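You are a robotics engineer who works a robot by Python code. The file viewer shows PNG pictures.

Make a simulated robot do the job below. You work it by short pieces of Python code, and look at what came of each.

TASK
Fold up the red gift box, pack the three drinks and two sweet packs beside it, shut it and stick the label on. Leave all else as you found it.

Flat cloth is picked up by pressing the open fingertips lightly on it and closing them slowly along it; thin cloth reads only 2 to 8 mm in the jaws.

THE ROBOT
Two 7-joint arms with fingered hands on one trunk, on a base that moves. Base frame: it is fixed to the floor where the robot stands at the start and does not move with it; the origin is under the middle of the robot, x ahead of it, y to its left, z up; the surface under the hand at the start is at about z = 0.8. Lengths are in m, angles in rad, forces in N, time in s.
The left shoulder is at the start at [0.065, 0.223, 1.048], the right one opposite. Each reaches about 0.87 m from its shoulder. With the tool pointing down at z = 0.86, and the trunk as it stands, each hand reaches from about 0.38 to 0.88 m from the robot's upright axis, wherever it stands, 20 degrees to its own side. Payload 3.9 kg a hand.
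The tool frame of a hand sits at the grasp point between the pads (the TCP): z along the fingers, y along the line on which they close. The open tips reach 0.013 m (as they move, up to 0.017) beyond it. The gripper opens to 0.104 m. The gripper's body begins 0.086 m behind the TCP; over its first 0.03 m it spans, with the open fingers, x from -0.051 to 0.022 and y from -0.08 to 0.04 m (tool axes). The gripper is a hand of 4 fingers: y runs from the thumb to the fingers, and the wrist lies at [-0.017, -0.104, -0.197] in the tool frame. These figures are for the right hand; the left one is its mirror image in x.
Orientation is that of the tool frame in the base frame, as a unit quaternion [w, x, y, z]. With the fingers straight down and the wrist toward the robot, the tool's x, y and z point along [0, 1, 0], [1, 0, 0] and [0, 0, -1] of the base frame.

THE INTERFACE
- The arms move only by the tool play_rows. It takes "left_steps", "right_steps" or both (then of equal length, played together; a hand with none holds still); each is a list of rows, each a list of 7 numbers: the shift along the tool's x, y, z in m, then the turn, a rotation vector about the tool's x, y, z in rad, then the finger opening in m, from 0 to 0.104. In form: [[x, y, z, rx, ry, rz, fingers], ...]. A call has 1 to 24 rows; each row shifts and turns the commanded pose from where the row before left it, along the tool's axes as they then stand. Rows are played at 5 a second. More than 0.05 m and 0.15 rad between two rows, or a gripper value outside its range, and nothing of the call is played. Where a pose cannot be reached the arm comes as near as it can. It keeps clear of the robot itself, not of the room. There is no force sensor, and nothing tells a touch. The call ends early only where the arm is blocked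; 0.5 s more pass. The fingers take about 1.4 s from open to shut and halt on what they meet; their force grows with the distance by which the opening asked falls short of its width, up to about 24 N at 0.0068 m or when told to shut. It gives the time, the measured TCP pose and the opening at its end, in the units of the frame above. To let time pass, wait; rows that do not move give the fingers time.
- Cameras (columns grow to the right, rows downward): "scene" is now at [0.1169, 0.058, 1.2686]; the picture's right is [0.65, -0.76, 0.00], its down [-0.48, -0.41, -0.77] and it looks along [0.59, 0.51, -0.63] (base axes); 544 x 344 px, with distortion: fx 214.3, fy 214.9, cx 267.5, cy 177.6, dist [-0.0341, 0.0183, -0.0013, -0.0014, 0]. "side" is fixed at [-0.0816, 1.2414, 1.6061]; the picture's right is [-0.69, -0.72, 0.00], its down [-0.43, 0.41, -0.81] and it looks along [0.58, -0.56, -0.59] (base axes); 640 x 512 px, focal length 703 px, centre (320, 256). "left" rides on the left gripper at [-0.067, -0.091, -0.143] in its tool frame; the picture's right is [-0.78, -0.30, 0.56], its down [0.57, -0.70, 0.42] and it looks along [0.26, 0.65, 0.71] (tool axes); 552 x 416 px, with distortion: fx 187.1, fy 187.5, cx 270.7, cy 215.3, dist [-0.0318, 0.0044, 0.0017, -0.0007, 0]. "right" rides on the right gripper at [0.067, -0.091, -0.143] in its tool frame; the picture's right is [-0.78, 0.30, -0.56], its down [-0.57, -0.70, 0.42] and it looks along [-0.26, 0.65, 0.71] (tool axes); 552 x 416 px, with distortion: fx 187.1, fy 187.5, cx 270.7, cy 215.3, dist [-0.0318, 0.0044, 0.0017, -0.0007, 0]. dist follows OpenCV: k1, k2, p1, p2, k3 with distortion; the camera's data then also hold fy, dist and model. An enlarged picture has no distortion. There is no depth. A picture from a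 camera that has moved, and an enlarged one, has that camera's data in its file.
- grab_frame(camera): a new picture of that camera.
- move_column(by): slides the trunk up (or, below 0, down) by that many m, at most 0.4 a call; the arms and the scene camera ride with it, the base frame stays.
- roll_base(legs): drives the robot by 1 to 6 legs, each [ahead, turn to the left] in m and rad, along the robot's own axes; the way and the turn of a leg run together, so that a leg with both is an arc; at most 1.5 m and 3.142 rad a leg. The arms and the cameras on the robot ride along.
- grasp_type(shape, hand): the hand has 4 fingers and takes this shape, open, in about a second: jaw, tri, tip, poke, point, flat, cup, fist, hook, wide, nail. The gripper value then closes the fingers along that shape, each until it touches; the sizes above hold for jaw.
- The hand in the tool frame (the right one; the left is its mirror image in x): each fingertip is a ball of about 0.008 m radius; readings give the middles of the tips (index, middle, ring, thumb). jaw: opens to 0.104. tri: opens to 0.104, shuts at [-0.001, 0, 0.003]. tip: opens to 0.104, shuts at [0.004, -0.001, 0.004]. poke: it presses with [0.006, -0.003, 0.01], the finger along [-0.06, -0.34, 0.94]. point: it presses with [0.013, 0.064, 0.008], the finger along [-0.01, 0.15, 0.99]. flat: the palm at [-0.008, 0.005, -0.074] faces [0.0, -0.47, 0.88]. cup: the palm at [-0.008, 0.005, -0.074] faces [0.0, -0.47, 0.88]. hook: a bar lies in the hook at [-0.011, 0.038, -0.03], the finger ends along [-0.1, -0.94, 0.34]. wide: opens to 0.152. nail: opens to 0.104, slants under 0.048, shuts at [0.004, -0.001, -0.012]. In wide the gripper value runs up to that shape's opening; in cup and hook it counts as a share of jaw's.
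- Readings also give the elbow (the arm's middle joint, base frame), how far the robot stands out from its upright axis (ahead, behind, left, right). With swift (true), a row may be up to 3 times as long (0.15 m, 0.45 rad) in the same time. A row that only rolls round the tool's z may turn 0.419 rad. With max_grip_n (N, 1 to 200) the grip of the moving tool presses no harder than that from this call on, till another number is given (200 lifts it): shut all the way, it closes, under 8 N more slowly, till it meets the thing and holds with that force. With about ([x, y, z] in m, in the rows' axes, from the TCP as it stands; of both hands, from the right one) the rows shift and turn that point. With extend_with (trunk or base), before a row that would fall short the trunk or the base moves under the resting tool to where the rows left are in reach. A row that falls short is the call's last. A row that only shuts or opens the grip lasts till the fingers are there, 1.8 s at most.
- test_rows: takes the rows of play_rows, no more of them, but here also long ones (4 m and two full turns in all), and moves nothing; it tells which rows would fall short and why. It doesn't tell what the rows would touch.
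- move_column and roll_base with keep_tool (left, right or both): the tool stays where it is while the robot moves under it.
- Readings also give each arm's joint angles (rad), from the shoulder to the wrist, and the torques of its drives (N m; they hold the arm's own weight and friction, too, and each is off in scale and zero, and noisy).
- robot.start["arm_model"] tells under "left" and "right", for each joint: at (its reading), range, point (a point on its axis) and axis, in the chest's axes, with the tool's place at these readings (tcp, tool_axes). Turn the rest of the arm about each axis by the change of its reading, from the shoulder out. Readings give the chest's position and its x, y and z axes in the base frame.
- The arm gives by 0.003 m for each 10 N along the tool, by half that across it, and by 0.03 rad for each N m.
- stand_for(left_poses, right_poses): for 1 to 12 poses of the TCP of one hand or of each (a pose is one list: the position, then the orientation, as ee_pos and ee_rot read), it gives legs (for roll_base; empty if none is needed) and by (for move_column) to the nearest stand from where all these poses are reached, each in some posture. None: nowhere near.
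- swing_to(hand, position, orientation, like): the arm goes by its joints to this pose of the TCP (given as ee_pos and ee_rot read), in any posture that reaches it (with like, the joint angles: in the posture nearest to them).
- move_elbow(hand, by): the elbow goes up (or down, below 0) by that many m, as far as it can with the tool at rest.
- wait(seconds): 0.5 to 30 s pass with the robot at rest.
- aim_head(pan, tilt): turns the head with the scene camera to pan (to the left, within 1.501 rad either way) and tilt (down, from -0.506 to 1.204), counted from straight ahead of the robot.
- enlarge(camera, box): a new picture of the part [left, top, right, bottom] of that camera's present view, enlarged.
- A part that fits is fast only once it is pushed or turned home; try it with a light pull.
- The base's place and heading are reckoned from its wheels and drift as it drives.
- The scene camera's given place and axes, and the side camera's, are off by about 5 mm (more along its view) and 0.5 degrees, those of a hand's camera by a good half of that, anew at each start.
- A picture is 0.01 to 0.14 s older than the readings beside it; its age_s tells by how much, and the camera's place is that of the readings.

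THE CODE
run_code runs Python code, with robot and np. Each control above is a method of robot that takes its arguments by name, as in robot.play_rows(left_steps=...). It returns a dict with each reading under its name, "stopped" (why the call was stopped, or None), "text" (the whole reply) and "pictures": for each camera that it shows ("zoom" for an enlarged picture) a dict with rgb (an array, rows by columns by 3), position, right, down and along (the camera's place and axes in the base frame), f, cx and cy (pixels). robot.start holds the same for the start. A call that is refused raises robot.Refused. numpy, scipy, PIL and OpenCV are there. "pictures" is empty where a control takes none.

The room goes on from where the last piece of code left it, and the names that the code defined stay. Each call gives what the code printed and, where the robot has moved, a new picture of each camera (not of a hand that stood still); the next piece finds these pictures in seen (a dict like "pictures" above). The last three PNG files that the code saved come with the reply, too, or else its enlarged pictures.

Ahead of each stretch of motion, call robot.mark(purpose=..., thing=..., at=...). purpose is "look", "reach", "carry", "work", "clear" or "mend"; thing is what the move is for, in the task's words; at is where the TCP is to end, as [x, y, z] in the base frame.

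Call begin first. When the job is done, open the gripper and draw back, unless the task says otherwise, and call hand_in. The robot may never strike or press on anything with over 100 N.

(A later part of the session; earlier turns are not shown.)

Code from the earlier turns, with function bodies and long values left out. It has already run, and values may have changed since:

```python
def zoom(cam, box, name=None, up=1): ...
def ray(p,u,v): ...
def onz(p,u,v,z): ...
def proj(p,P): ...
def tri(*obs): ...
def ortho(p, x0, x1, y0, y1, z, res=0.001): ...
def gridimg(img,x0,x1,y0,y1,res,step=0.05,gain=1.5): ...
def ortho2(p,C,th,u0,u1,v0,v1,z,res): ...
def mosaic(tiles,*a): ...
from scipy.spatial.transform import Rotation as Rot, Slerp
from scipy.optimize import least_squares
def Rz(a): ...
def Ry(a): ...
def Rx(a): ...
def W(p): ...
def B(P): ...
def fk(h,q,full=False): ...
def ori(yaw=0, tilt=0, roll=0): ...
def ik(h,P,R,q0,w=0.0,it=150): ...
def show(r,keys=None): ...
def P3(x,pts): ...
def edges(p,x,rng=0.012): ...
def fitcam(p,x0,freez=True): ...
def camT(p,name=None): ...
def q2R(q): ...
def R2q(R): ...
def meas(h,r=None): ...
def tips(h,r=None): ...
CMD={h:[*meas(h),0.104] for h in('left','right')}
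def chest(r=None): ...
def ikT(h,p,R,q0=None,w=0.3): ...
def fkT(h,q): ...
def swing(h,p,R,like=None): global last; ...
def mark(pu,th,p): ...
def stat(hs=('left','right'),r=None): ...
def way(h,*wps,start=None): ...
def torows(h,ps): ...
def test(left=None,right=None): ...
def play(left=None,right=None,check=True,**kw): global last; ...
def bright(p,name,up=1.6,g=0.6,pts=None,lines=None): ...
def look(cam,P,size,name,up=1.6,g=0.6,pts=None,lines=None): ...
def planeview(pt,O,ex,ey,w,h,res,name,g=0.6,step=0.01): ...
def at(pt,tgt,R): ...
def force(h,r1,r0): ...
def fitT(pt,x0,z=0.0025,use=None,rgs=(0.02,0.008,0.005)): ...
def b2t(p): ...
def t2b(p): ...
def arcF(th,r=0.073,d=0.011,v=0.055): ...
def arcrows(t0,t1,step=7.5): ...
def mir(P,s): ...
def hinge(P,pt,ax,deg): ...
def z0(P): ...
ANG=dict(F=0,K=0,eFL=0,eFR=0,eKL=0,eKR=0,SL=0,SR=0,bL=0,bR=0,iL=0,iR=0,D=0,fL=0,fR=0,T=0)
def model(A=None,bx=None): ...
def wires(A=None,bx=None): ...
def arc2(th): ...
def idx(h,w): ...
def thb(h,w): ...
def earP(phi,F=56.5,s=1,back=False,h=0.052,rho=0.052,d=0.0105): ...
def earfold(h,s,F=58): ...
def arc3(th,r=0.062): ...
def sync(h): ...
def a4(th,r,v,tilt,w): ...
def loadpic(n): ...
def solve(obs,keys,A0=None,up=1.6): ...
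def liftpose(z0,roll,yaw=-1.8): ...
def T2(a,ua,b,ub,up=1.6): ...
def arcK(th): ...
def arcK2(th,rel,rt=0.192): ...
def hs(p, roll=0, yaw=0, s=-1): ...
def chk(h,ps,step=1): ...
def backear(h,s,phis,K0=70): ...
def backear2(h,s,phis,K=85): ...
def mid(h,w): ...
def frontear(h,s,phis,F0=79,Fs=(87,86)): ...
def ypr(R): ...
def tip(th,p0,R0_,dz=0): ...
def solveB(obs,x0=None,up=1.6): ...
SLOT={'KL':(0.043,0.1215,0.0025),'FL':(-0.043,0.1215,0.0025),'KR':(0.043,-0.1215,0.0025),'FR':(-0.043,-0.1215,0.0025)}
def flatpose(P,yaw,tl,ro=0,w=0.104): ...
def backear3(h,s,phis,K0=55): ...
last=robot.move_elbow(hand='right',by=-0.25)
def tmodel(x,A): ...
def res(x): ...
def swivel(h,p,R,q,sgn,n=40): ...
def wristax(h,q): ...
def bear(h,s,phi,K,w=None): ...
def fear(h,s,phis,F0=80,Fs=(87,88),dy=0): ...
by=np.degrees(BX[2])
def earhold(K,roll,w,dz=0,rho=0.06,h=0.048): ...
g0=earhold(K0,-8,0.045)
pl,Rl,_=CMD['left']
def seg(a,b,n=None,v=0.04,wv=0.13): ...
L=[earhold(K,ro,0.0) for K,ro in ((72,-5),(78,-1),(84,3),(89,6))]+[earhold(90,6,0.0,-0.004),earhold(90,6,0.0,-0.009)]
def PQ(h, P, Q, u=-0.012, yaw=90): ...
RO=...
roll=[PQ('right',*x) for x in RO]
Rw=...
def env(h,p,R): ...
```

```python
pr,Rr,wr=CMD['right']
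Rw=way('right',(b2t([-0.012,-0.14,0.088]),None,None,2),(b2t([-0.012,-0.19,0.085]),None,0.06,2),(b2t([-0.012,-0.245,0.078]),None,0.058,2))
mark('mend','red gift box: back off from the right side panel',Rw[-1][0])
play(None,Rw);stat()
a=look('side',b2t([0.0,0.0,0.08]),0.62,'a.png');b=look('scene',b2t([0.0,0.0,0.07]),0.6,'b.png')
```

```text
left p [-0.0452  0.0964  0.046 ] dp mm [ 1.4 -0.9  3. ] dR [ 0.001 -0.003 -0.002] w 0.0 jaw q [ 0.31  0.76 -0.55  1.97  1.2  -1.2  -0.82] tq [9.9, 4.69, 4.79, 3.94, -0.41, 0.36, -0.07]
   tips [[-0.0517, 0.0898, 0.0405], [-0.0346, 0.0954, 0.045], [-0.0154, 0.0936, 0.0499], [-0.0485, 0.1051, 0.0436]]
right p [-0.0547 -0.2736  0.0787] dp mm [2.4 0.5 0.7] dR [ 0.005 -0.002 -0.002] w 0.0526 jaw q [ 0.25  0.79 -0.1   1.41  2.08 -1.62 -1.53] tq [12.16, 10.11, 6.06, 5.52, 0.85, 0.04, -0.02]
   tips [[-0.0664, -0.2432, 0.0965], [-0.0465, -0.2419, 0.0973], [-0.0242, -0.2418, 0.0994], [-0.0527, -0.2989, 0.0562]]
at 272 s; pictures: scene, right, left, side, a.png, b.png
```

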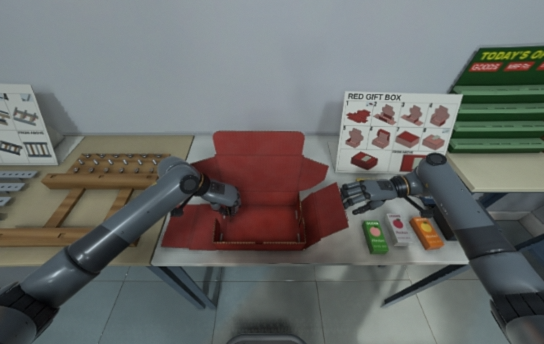

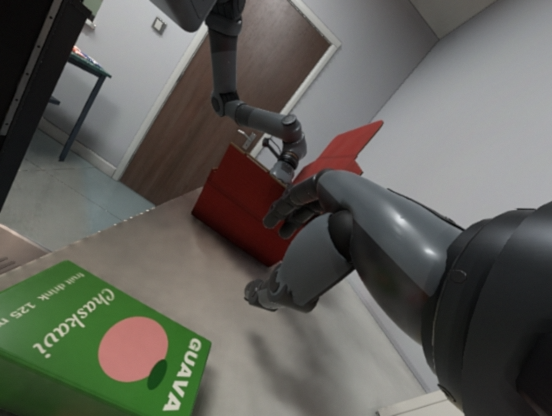

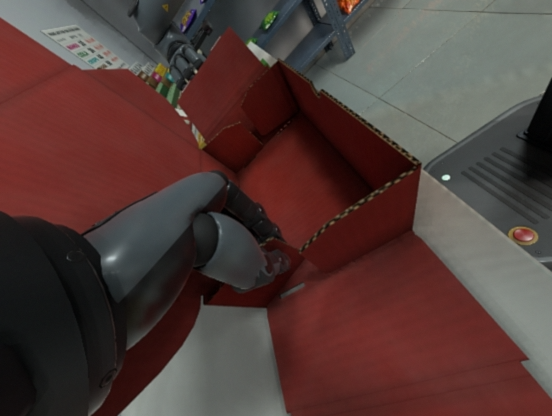

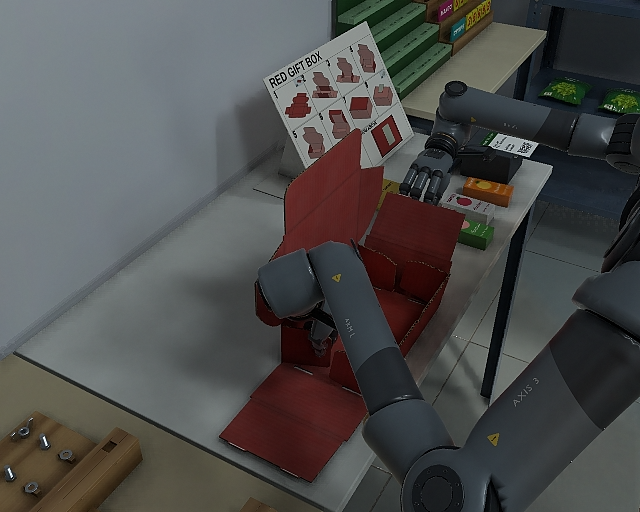

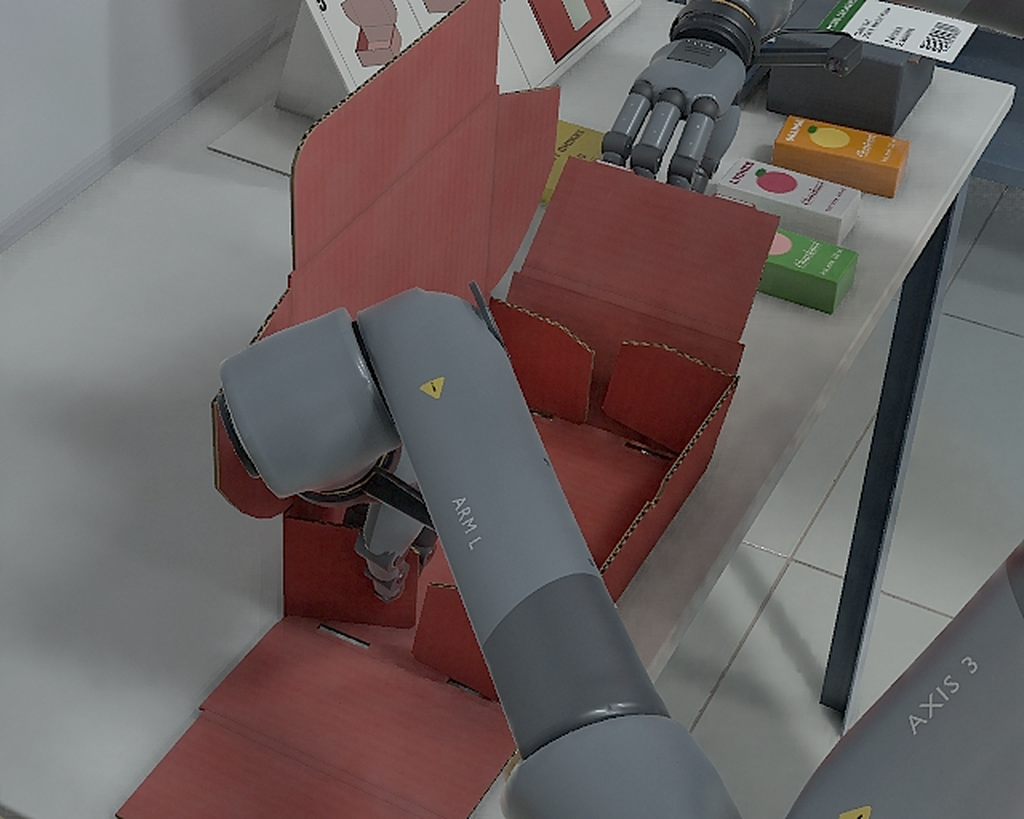

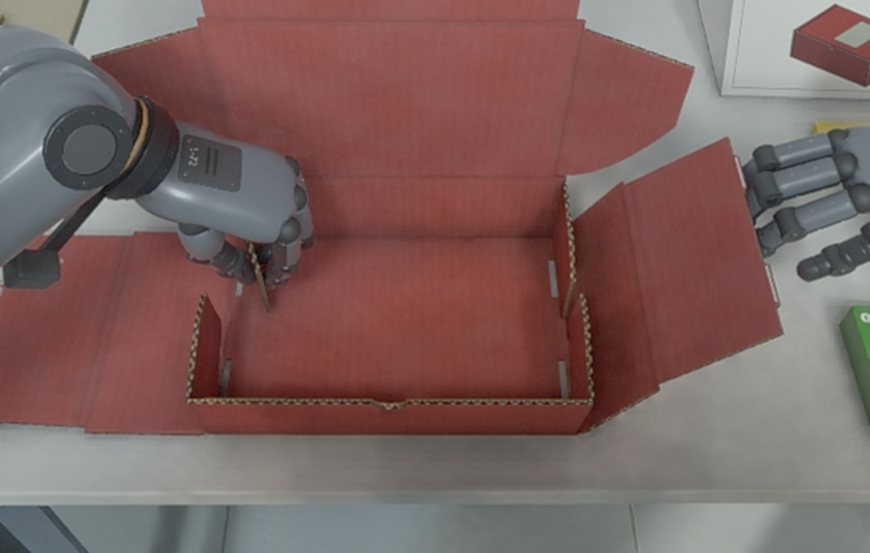

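```python
x,e=solveB([(a,SLOT['KL'],(343.5,635.5)),(a,SLOT['FR'],(649,450)),(a,(0.0815,0.1265,0.002),(284,616)),(a,(0.083,0.2112,0.002),(200,709)),(a,(0.0758,0.2984,0.002),(117,815)),(a,(-0.0828,-0.1275,0.001),(709,468))]);print(x,e,np.degrees(x[2]))
BX=list(x);by=np.degrees(BX[2])
r1=solve([(a,'back',2,(492,299)),(a,'back',1,(284,517)),(a,'lid',1,(290,275)),(a,'lid',2,(498,86)),(a,'earKL',4,(416,624)),(a,'earKR',3,(594,352)),(a,'flapR',7,(559,87))],['K','D','eKL','eKR','fR'],{'K':90,'D':0,'eKL':100,'eKR':90,'fR':5});print(r1)
r2=solve([(a,'front',2,(738,377)),(a,'earFR',3,(622,344))],['F','eFR'],{'F':80,'eFR':90});print(r2)
r3=solve([(a,'innerR',2,(568,157)),(a,'innerR',1,(780,217)),(a,'outerR',1,(744,345)),(a,'outerR',2,(514,273))],['SR','iR'],{'SR':60,'iR':0});print(r3)
for r in (r1,r2,r3):ANG.update(r[0])
print(np.round([t2b(t) for t in tips('left')],4), np.round(t2b(CMD['left'][0]),4))
print(np.round([t2b(t) for t in model()['flapR']],3))
```

```text
[-0.0717 -0.003  -0.0088] [ 0.6 -2.6  0.9  0.2  0.  -0.9 -0.5 -1.9 -1.5  4.8  0.9 -1.3] -0.5042028597151245
({'K': np.float64(92.4), 'D': np.float64(-1.3), 'eKL': np.float64(112.1), 'eKR': np.float64(90.4), 'fR': np.float64(5.4)}, array([ 0.7, -6.7,  2. , -5.2, -0.2, -2.1,  1.8, -2.7, -1.4, -0.3,  1.3,  1.1,  1.3, -3.7]))
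({'F': np.float64(80.8), 'eFR': np.float64(91.0)}, array([ 1.6, -3.3, -0. , -0. ]))
({'SR': np.float64(64.7), 'iR': np.float64(-24.0)}, array([ 0.6, -1. ,  0.6,  0.3, -0.2, -0.5, -1.7, -2.8]))
[[0.0192 0.093  0.0405]
 [0.0362 0.0988 0.045 ]
 [0.0555 0.0971 0.0499]
 [0.0222 0.1083 0.0436]] [0.0242 0.1005 0.043 ]
[[ 0.078 -0.117  0.086]
 [ 0.077 -0.129  0.088]
 [ 0.076 -0.14   0.094]
 [ 0.074 -0.155  0.105]
 [ 0.073 -0.167  0.117]
 [ 0.071 -0.18   0.135]
 [ 0.07  -0.191  0.154]
 [ 0.069 -0.191  0.211]
 [ 0.075 -0.117  0.237]]
at 272 s; pictures: none, as the robot has not moved
```

```python
def earhold(K,roll,w,dz=0,rho=0.06,h=0.042,y=0.125,yaw=-90):
    k=np.radians(K);P=np.array([0.0815+h*np.cos(k)-rho*np.sin(k),y,0.001+h*np.sin(k)+rho*np.cos(k)+dz])
    R=ori(by+yaw,0,roll);return (at([0,0,0.003],b2t(P),R),R,w)
L=way('left',earhold(86,4,0.0,rho=0.057,y=0.106,yaw=-87)+(1,),earhold(78,1,0.0,rho=0.058,y=0.114,yaw=-87)+(1,),earhold(70,-2,0.0,rho=0.06,y=0.121,yaw=-88)+(1,),earhold(69,-2,0.03,y=0.123,yaw=-88)+(2,))
RF=ori(by-88,-3,3)
L+=way('left',(b2t([0.015,0.118,0.045]),RF,0.08,3),(b2t([0.005,0.112,0.022]),RF,0.1,2),(b2t([0.005,0.112,0.004]),RF,0.1,2),start=L[-1])
chk('left',L,3)
mark('mend','red gift box: hold the floor',L[-1][0])
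play(L,None);stat()
a=look('side',b2t([0.0,0.0,0.08]),0.62,'a.png',lines=wires({'K':67,'eKL':90}));b=look('scene',b2t([0.0,0.0,0.07]),0.6,'b.png')
```

```text
[-0.043  0.103  0.05 ] 0.0 [ 0.36  0.8  -0.57  1.93  1.29 -1.21 -0.83] 0.0 elb [-0.35  0.39  0.24] wr [-0.045  0.207  0.247] ring [-0.01   0.096  0.052] th [-0.044  0.112  0.047]
[-0.031  0.119  0.064] 0.015 [ 0.51  0.88 -0.64  1.82  1.51 -1.24 -0.85] 0.0 elb [-0.32  0.4   0.28] wr [-0.009  0.224  0.26 ] ring [0.003 0.104 0.063] th [-0.031  0.135  0.062]
[-0.047  0.116  0.052] 0.063 [ 0.49  0.96 -0.72  1.92  1.44 -1.13 -0.81] 0.0 elb [-0.33  0.41  0.29] wr [-0.037  0.214  0.252] ring [-0.013  0.078  0.051] th [-0.048  0.157  0.05 ]
[-0.066  0.109  0.022] 0.1 [ 0.45  0.97 -0.8   1.97  1.35 -1.03 -0.78] 0.0 elb [-0.34  0.42  0.28] wr [-0.062  0.203  0.224] ring [-0.031  0.052  0.021] th [-0.067  0.168  0.023]
[-0.066  0.109  0.004] 0.1 [ 0.45  0.95 -0.83  1.93  1.34 -1.   -0.8 ] 0.0 elb [-0.34  0.41  0.28] wr [-0.062  0.203  0.206] ring [-0.031  0.052  0.003] th [-0.067  0.168  0.005]
left p [-0.0631  0.1075  0.0153] dp mm [ 2.6 -1.5 11.3] dR [-0.035 -0.004 -0.004] w 0.0913 jaw q [ 0.3   0.77 -0.58  1.92  1.24 -1.21 -0.89] tq [4.77, 4.66, 0.22, 0.81, -0.95, -0.3, -0.08]
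   tips [[-0.0736, 0.0502, 0.01], [-0.0504, 0.0537, 0.0121], [-0.0274, 0.0531, 0.016], [-0.0659, 0.1727, 0.0179]]
right p [-0.0566 -0.271   0.079 ] dp mm [0.4 3.1 1. ] dR [ 0.001 -0.001  0.003] w 0.0564 jaw q [ 0.25  0.79 -0.1   1.41  2.08 -1.62 -1.53] tq [11.79, 9.94, 6.75, 5.41, 0.95, 0.04, 0.08]
   tips [[-0.0689, -0.2398, 0.0969], [-0.0477, -0.2389, 0.0983], [-0.0262, -0.239, 0.0995], [-0.0543, -0.2996, 0.0552]]
at 275 s; pictures: scene, left, side, a.png, b.png
```

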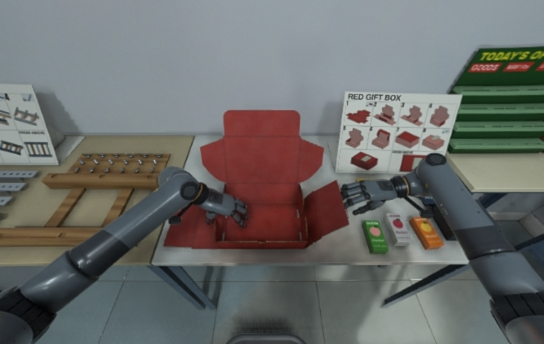

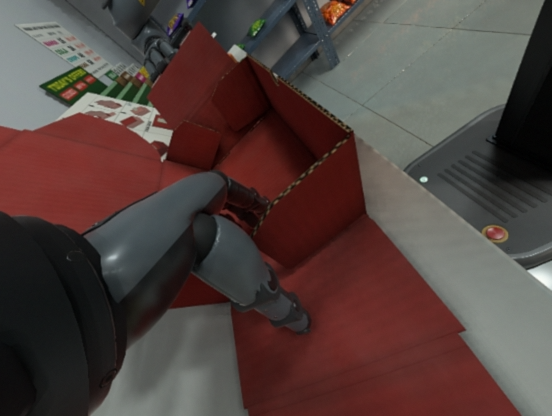

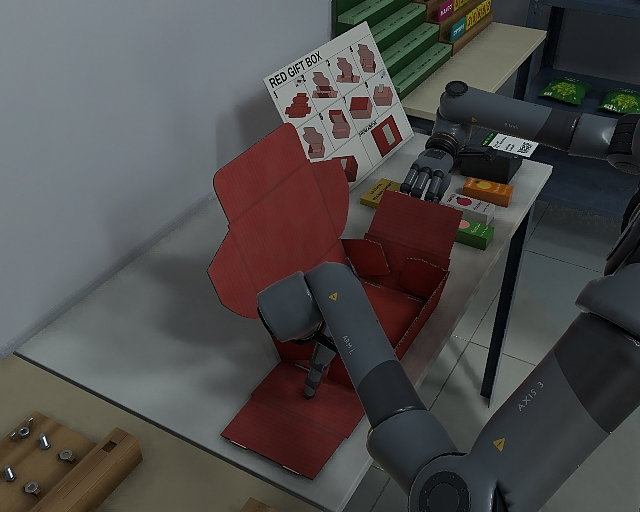

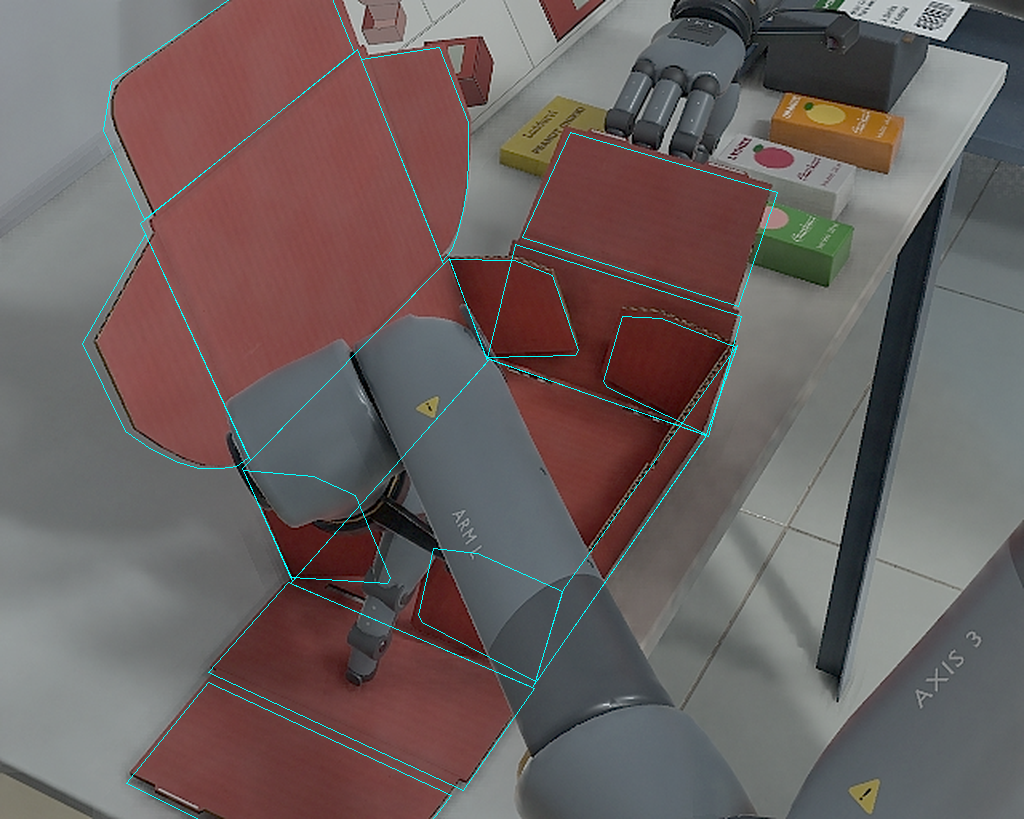

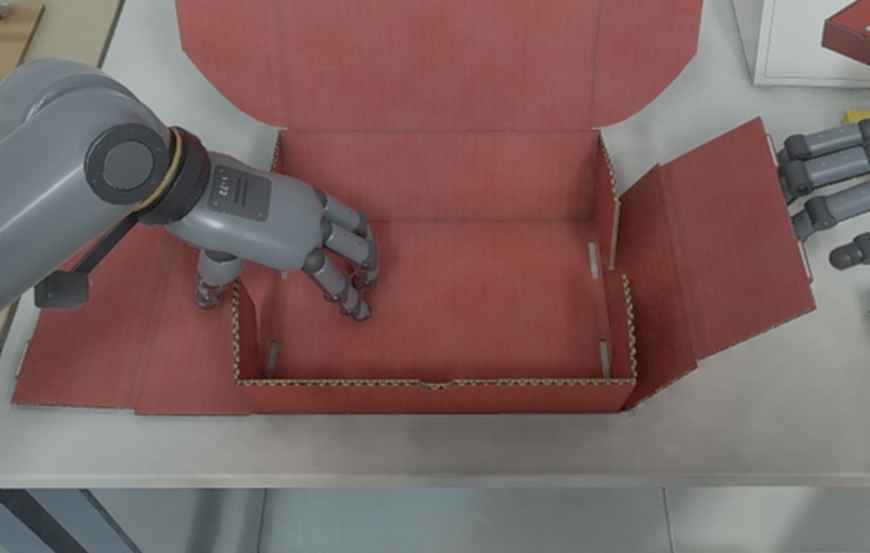

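```python
BX=[-0.0712,-0.006,-0.0088];by=np.degrees(BX[2]);ANG.update(K=68,eKL=92)
RO1=[((0.208,0.111),(0.263,0.06)),((0.178,0.128),(0.235,0.075)),((0.15,0.14),(0.21,0.085)),((0.126,0.147),(0.19,0.087)),((0.105,0.146),(0.174,0.083)),((0.089,0.137),(0.16,0.075)),((0.079,0.124),(0.15,0.068))]
Rw=way('right',*[PQ('right',*x)+(1,) for x in RO1])
mark('work','red gift box: roll the right wall over the ears',Rw[-1][0])
play(None,Rw);stat()
a=look('side',b2t([0.0,-0.1,0.06]),0.35,'a.png');b=look('scene',b2t([-0.02,-0.11,0.07]),0.35,'b.png');c=look('left',b2t([0.0,-0.12,0.05]),0.25,'c.png')
```

```text
left p [-0.0614  0.1043  0.013 ] dp mm [ 4.3 -4.6  9. ] dR [-0.042 -0.015 -0.   ] w 0.0951 jaw q [ 0.29  0.76 -0.58  1.92  1.23 -1.19 -0.89] tq [3.71, 7.01, 0.72, 0.11, -1.4, -1.89, -0.21]
   tips [[-0.0713, 0.0482, 0.0078], [-0.0485, 0.0417, 0.0114], [-0.0245, 0.047, 0.0137], [-0.0622, 0.154, 0.0097]]
right p [-0.0841 -0.1226  0.0988] dp mm [ 0.2 -0.4  0.4] dR [ 0.005 -0.006  0.   ] w 0.0761 jaw q [ 0.12  0.71 -0.24  1.85  1.96 -1.22 -1.3 ] tq [9.29, 5.15, 5.43, 6.77, 0.29, 0.35, 0.02]
   tips [[-0.0953, -0.0856, 0.1234], [-0.0736, -0.0837, 0.1244], [-0.0509, -0.0875, 0.1278], [-0.0852, -0.1558, 0.0693]]
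at 278 s; pictures: scene, right, left, side, a.png, b.png, c.png
```

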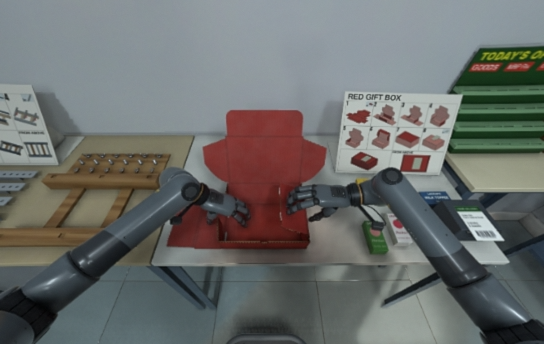

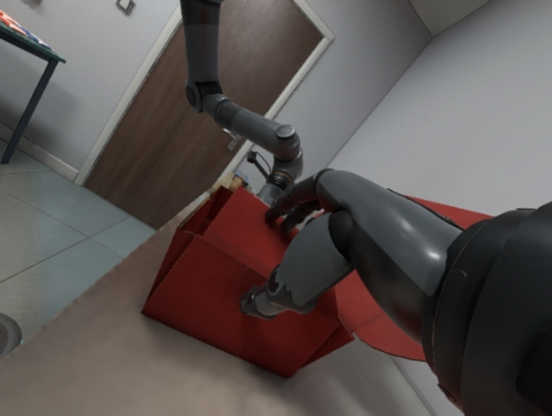

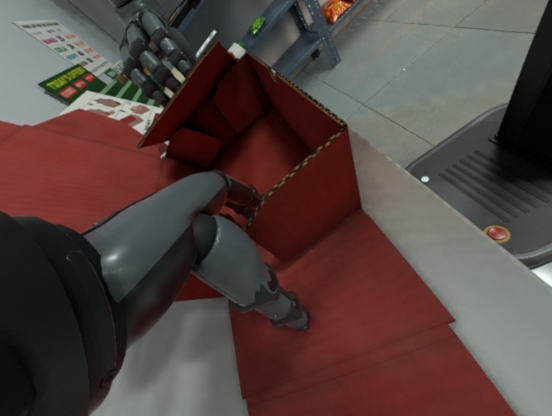

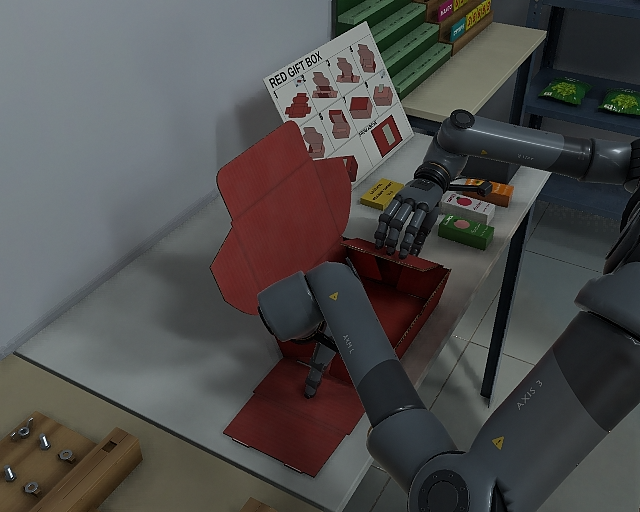

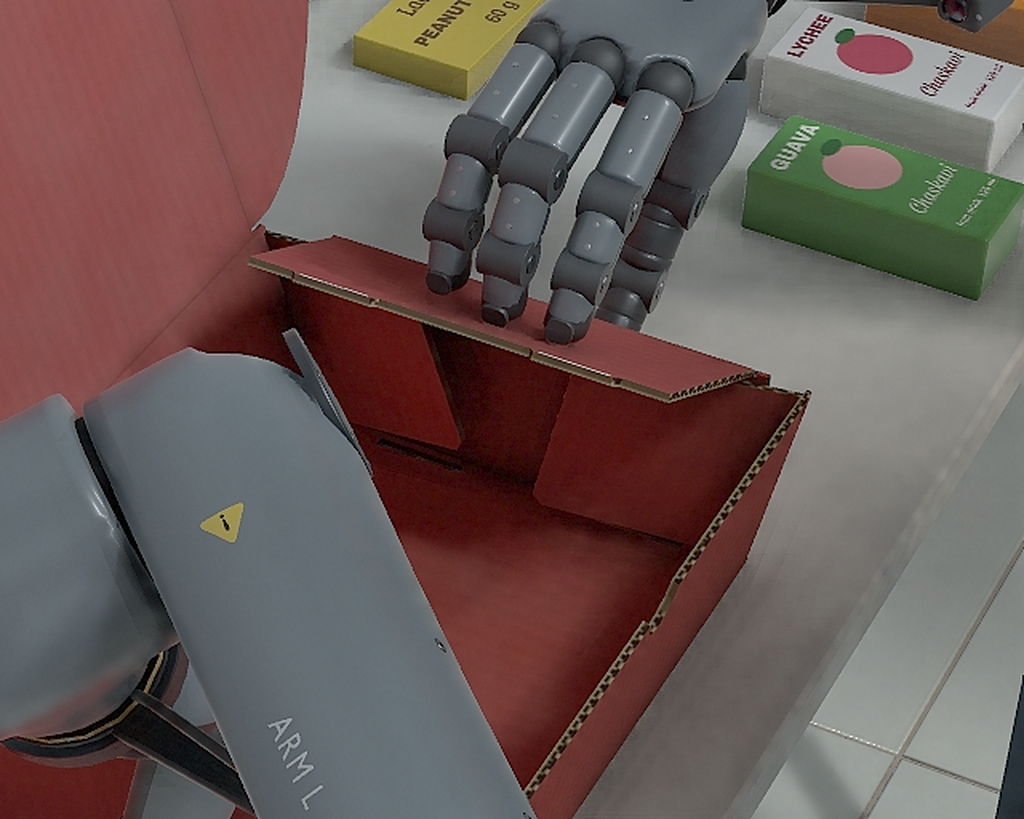

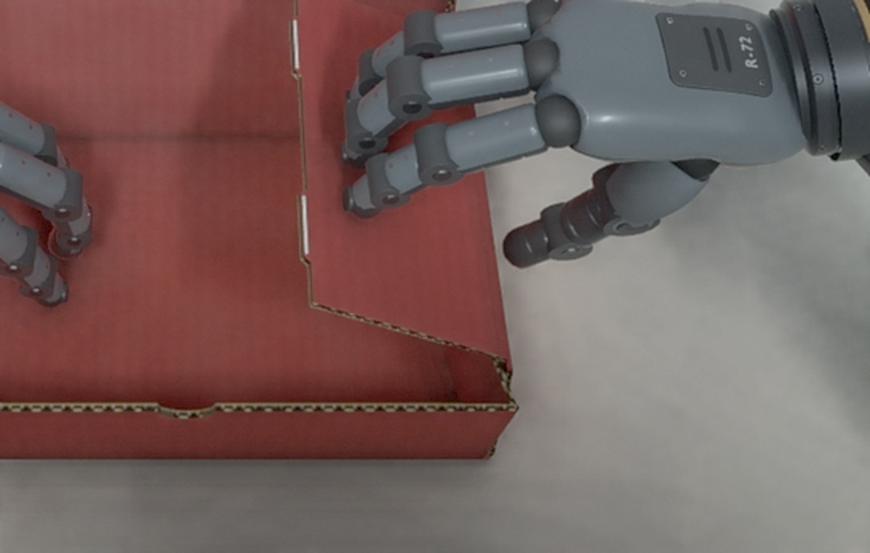

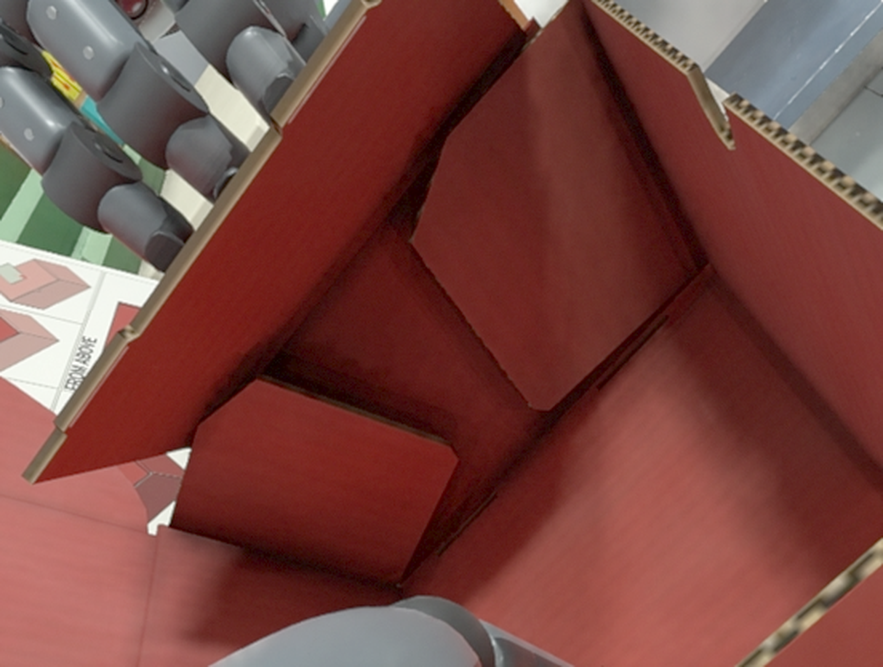

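```python
x,e=solveB([(a,(-0.0828,-0.1275,0.001),(748,560)),(a,SLOT['KR'],(420,454))]);print(x,e)
a2=look('side',b2t([0.0,0.0,0.08]),0.62,'a.png',lines=wires({'SR':94,'iR':56}))
```

```text
[-0.0664 -0.0145 -0.0074] [ 0.  0. -0. -0.]
at 278 s; pictures: a.png
```

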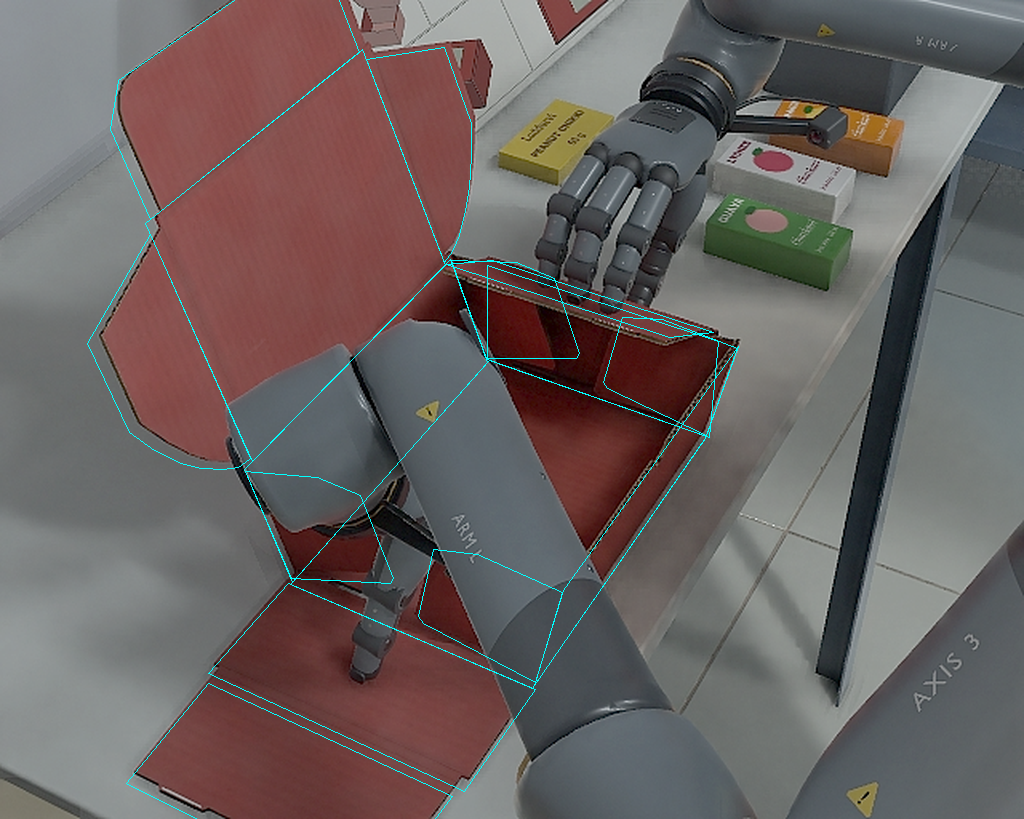

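```python
def fitall(obs,keys,up=1.6):
    def res(x):
        M=model(dict(zip(keys,x[3:])),x[:3]);return np.concatenate([(proj(pt,M[k][i] if isinstance(k,str) else Rz(x[2])@np.array(k)+[x[0],x[1],0])[0]*up-uv) for pt,k,i,uv in obs])
    s=least_squares(res,[*BX,*[ANG[k] for k in keys]],x_scale=[.01,.01,.05]+[5]*len(keys));print(np.round(s.x[:3],4),dict(zip(keys,np.round(s.x[3:],1).tolist())),np.round(s.fun,1))
    return list(s.x[:3]),dict(zip(keys,s.x[3:]))
BX,A=fitall([(a2,'innerL',2,(136,773)),(a2,'outerL',2,(215,667)),(a2,'floor',1,(291,576)),(a2,(-0.0828,-0.1275,0.001),0,(707,432)),(a2,'back',2,(449,257)),(a2,'lid',1,(156,217)),(a2,'flapL',7,(100,337))],['K','D']);ANG.update(A);by=np.degrees(BX[2])
K0=ANG['K'];g0=earhold(K0,-6,0.04,h=0.044)
pl,Rl,_=CMD['left']
L=way('left',(pl+[0,0,0.022],None,0.1,1),(g0[0]+[-0.008,-0.003,-0.012],ori(by-89,-1,-3),0.07,2),g0+(2,))+[(g0[0],g0[1],w) for w in (0.025,0.012,0.0,0.0)]
L+=[earhold(K,ro,0.0,h=0.044) for K,ro in ((K0+5,-3),(K0+10,0),(83,3),(87,5))]
Rw=way('right',PQ('right',(0.076,0.116),(0.144,0.064))+(1,))
mark('work','red gift box: hold the back wall upright',L[-1][0])
play(L,Rw);stat()
a=look('side',b2t([0.0,0.0,0.1]),0.62,'a.png',lines=wires({'SR':92,'iR':70,'K':87}));c=look('left',b2t([0.0,-0.12,0.05]),0.25,'c.png')
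```

```text
[-0.0686 -0.013  -0.0008] {'K': 67.3, 'D': 2.0} [-2.4  2.6 -1.1 -1.   3.2  1.4  1.  -2.5  0.1 -3.5  1.3  0.2 -1.6  0.3]
left p [-0.0434  0.1114  0.0515] dp mm [ 1.4 -0.5  0.4] dR [ 0.002  0.002 -0.003] w 0.0004 jaw q [ 0.34  0.79 -0.53  1.93  1.3  -1.25 -0.9 ] tq [12.73, 5.15, 7.33, 5.67, -0.29, 0.52, 0.07]
   tips [[-0.0508, 0.1061, 0.0475], [-0.032, 0.1079, 0.0485], [-0.0136, 0.1088, 0.0547], [-0.0436, 0.1204, 0.0494]]
right p [-0.0796 -0.1238  0.091 ] dp mm [ 1.1  1.1 -1.4] dR [ 0.006  0.    -0.002] w 0.0697 jaw q [ 0.14  0.71 -0.25  1.82  1.96 -1.24 -1.3 ] tq [9.75, 5.67, 5.15, 5.53, 0.38, 0.08, -0.06]
   tips [[-0.0905, -0.0882, 0.1141], [-0.0681, -0.0873, 0.1137], [-0.046, -0.0908, 0.1167], [-0.0793, -0.1554, 0.0618]]
at 283 s; pictures: scene, right, left, side, a.png, c.png
```

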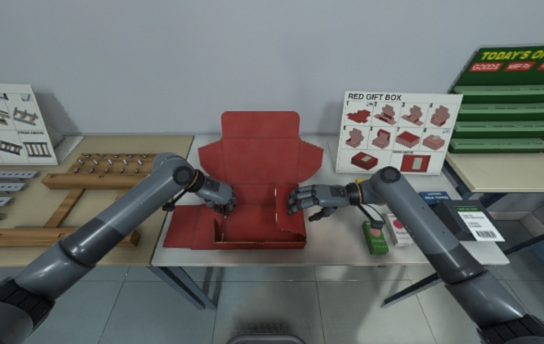

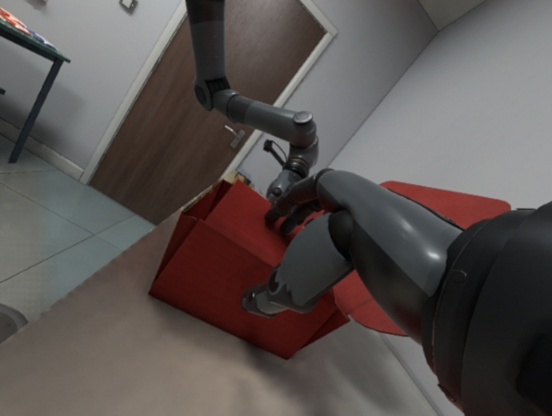

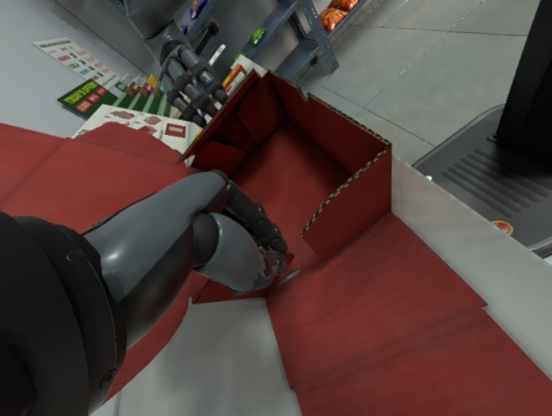

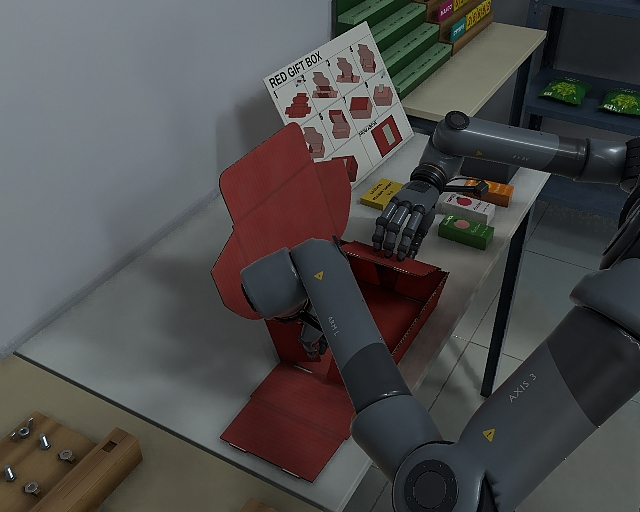

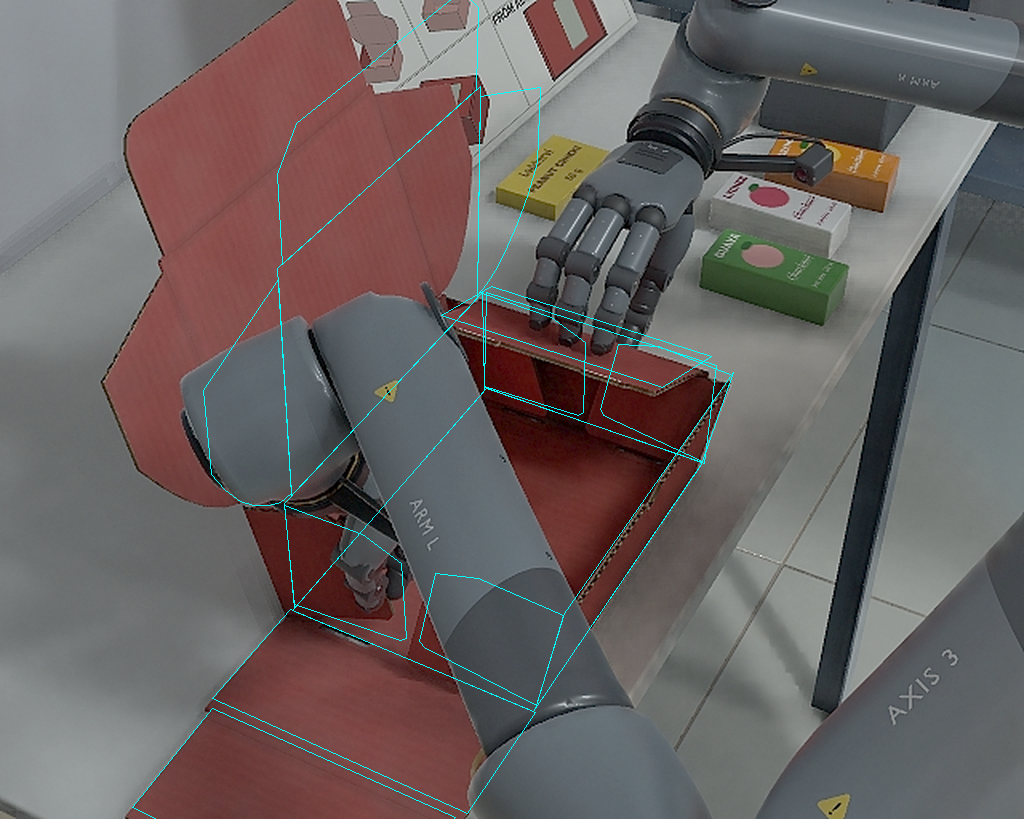

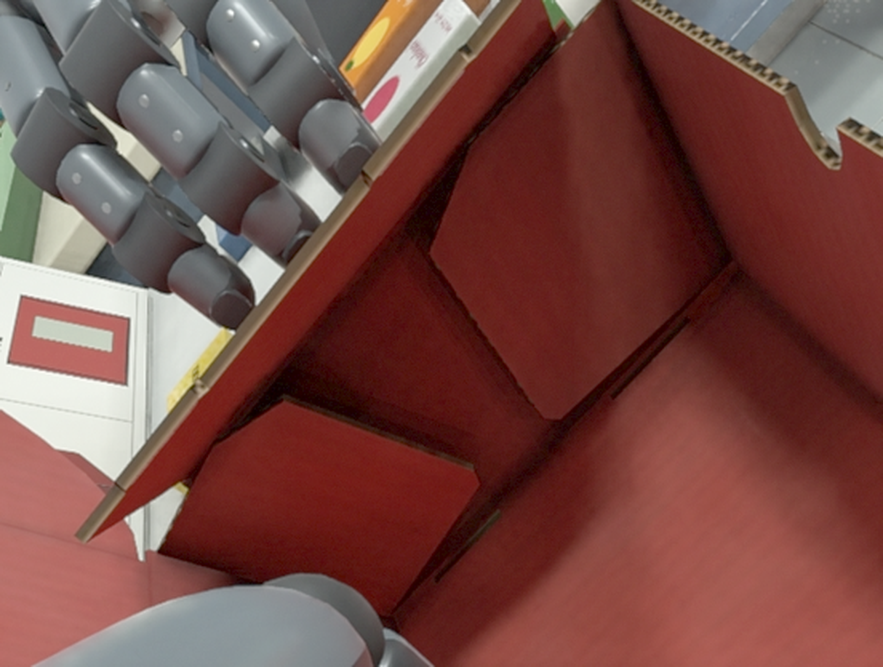

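```python
BX,A=fitall([(a,'outerL',2,(206,709)),(a,'floor',1,(286,614)),(a,(-0.0828,-0.1275,0.001),0,(696,470)),(a,'back',2,(441,296)),(a,'back',1,(243,509)),(a,'lid',1,(160,261)),(a,'flapL',7,(102,383)),(a,'earKL',4,(392,614))],['K','D','eKL']);ANG.update(A);by=np.degrees(BX[2])
r0=last
def aboutK(p,R,dK,frac=0.5):
    pv=b2t([0.0815,0,0.001]);ax=Rz(BX[2])@np.array([0,-1,0]);Q=Rot.from_rotvec(ax*np.radians(dK)).as_matrix()
    return pv+Q@(p-pv),Rot.from_rotvec(ax*np.radians(dK*frac)).as_matrix()@R
pl,Rl,_=CMD['left']
L=[(*aboutK(pl,Rl,d,0.3),0.0) for d in (4,8)]
play(L,None);stat();print(force('left',last,r0))
a=look('side',b2t([0.0,0.0,0.1]),0.62,'a.png',lines=wires({'SR':92,'iR':70,'K':ANG['K']+8}))
```

```text
[-0.0675 -0.0051  0.0112] {'K': 70.1, 'D': 1.6, 'eKL': 93.6} [ 0.   0.9 -0.7  6.   0.7 -1.9  0.8 -2.2 -0.6 -3.2  0.7 -0.5 -0.9 -0.7  0.1  0.1]
left p [-0.0513  0.1109  0.0448] dp mm [-0.  -1.   2.2] dR [ 0.    -0.006 -0.005] w 0.0003 jaw q [ 0.28  0.8  -0.53  1.98  1.25 -1.2  -0.92] tq [10.43, 5.26, 5.67, 5.15, -0.18, 0.27, 0.2]
   tips [[-0.0585, 0.1055, 0.0405], [-0.0398, 0.1073, 0.0423], [-0.0215, 0.1082, 0.0494], [-0.0514, 0.1199, 0.0427]]
right p [-0.0798 -0.1237  0.091 ] dp mm [ 0.9  1.2 -1.4] dR [ 0.006  0.    -0.002] w 0.0697 jaw q [ 0.14  0.71 -0.25  1.82  1.96 -1.24 -1.3 ] tq [9.65, 5.85, 5.52, 5.6, 0.37, 0.08, 0.04]
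   tips [[-0.0907, -0.0882, 0.1141], [-0.0683, -0.0872, 0.1137], [-0.0462, -0.0907, 0.1167], [-0.0795, -0.1554, 0.0618]]
[0.9 0.6 3.8]
at 284 s; pictures: scene, left, side, a.png
```

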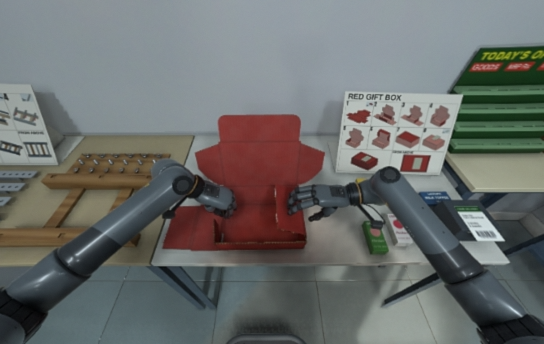

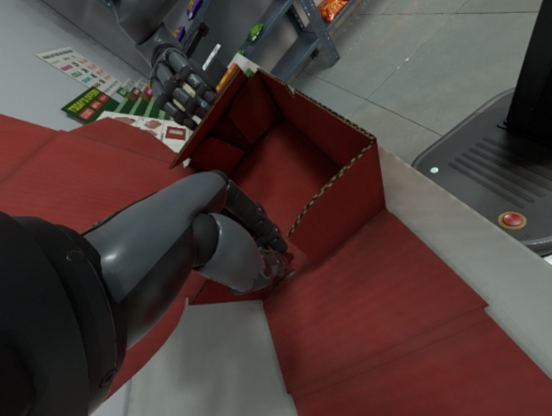

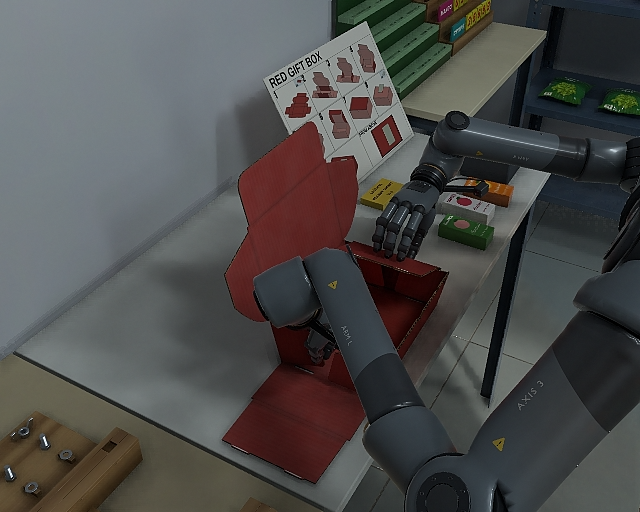

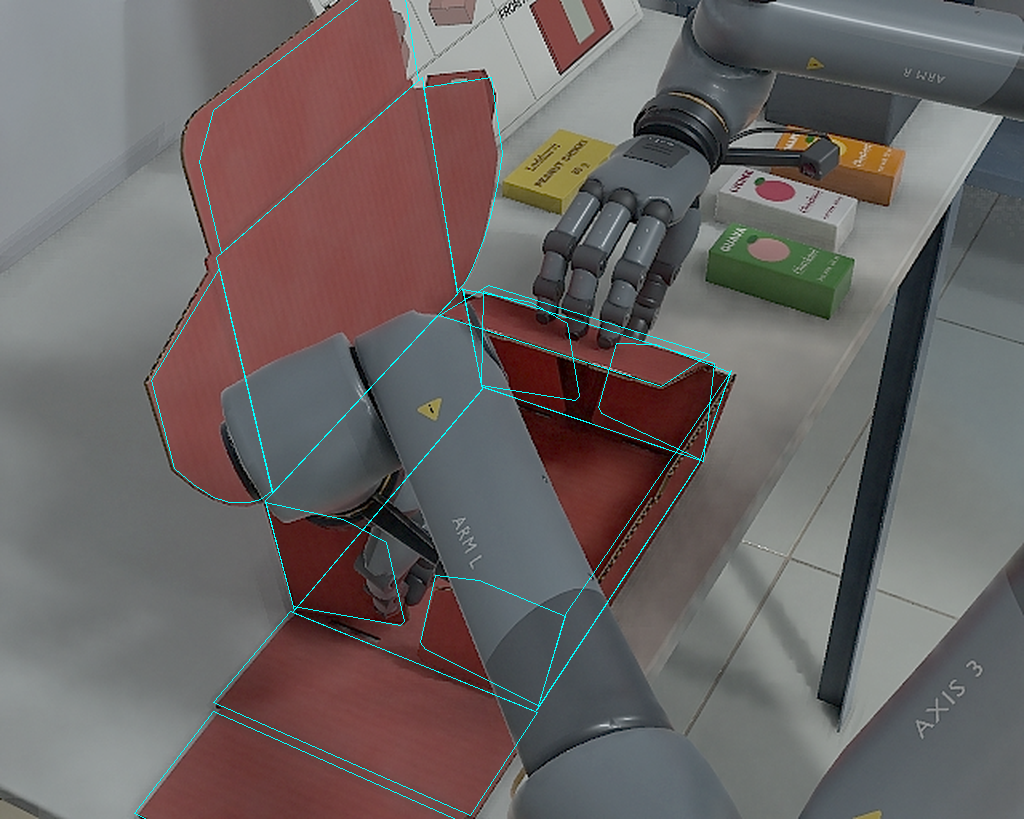

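```python
L=[(*aboutK(pl,Rl,d,0.3),0.0) for d in (13,18)]
play(L,None);stat();print(force('left',last,r0))
a=look('side',b2t([0.0,0.0,0.1]),0.62,'a.png',lines=wires({'SR':92,'iR':70,'K':86,'D':0}));c=look('left',b2t([0.0,-0.12,0.05]),0.25,'c.png');b=look('scene',b2t([-0.0,-0.1,0.07]),0.35,'b.png')
```

```text
left p [-0.0568  0.1119  0.0341] dp mm [0.7 0.1 3.3] dR [-0.002 -0.009 -0.008] w 0.0005 jaw q [ 0.23  0.81 -0.54  2.02  1.2  -1.14 -0.94] tq [8.79, 5.46, 5.22, 4.35, -0.4, 0.06, 0.15]
   tips [[-0.0638, 0.1066, 0.0294], [-0.0459, 0.1078, 0.0326], [-0.0273, 0.1092, 0.0403], [-0.0568, 0.1209, 0.032]]
right p [-0.0799 -0.1242  0.091 ] dp mm [ 0.7  0.7 -1.4] dR [ 0.006  0.    -0.002] w 0.0688 jaw q [ 0.14  0.71 -0.25  1.82  1.96 -1.24 -1.3 ] tq [9.2, 6.01, 5.27, 6.05, 0.51, 0.07, 0.02]
   tips [[-0.0908, -0.0886, 0.1141], [-0.0688, -0.0895, 0.1126], [-0.0463, -0.0912, 0.1167], [-0.0796, -0.1558, 0.0618]]
[0.6 0.2 6.5]
at 285 s; pictures: scene, left, side, a.png, c.png, b.png
```

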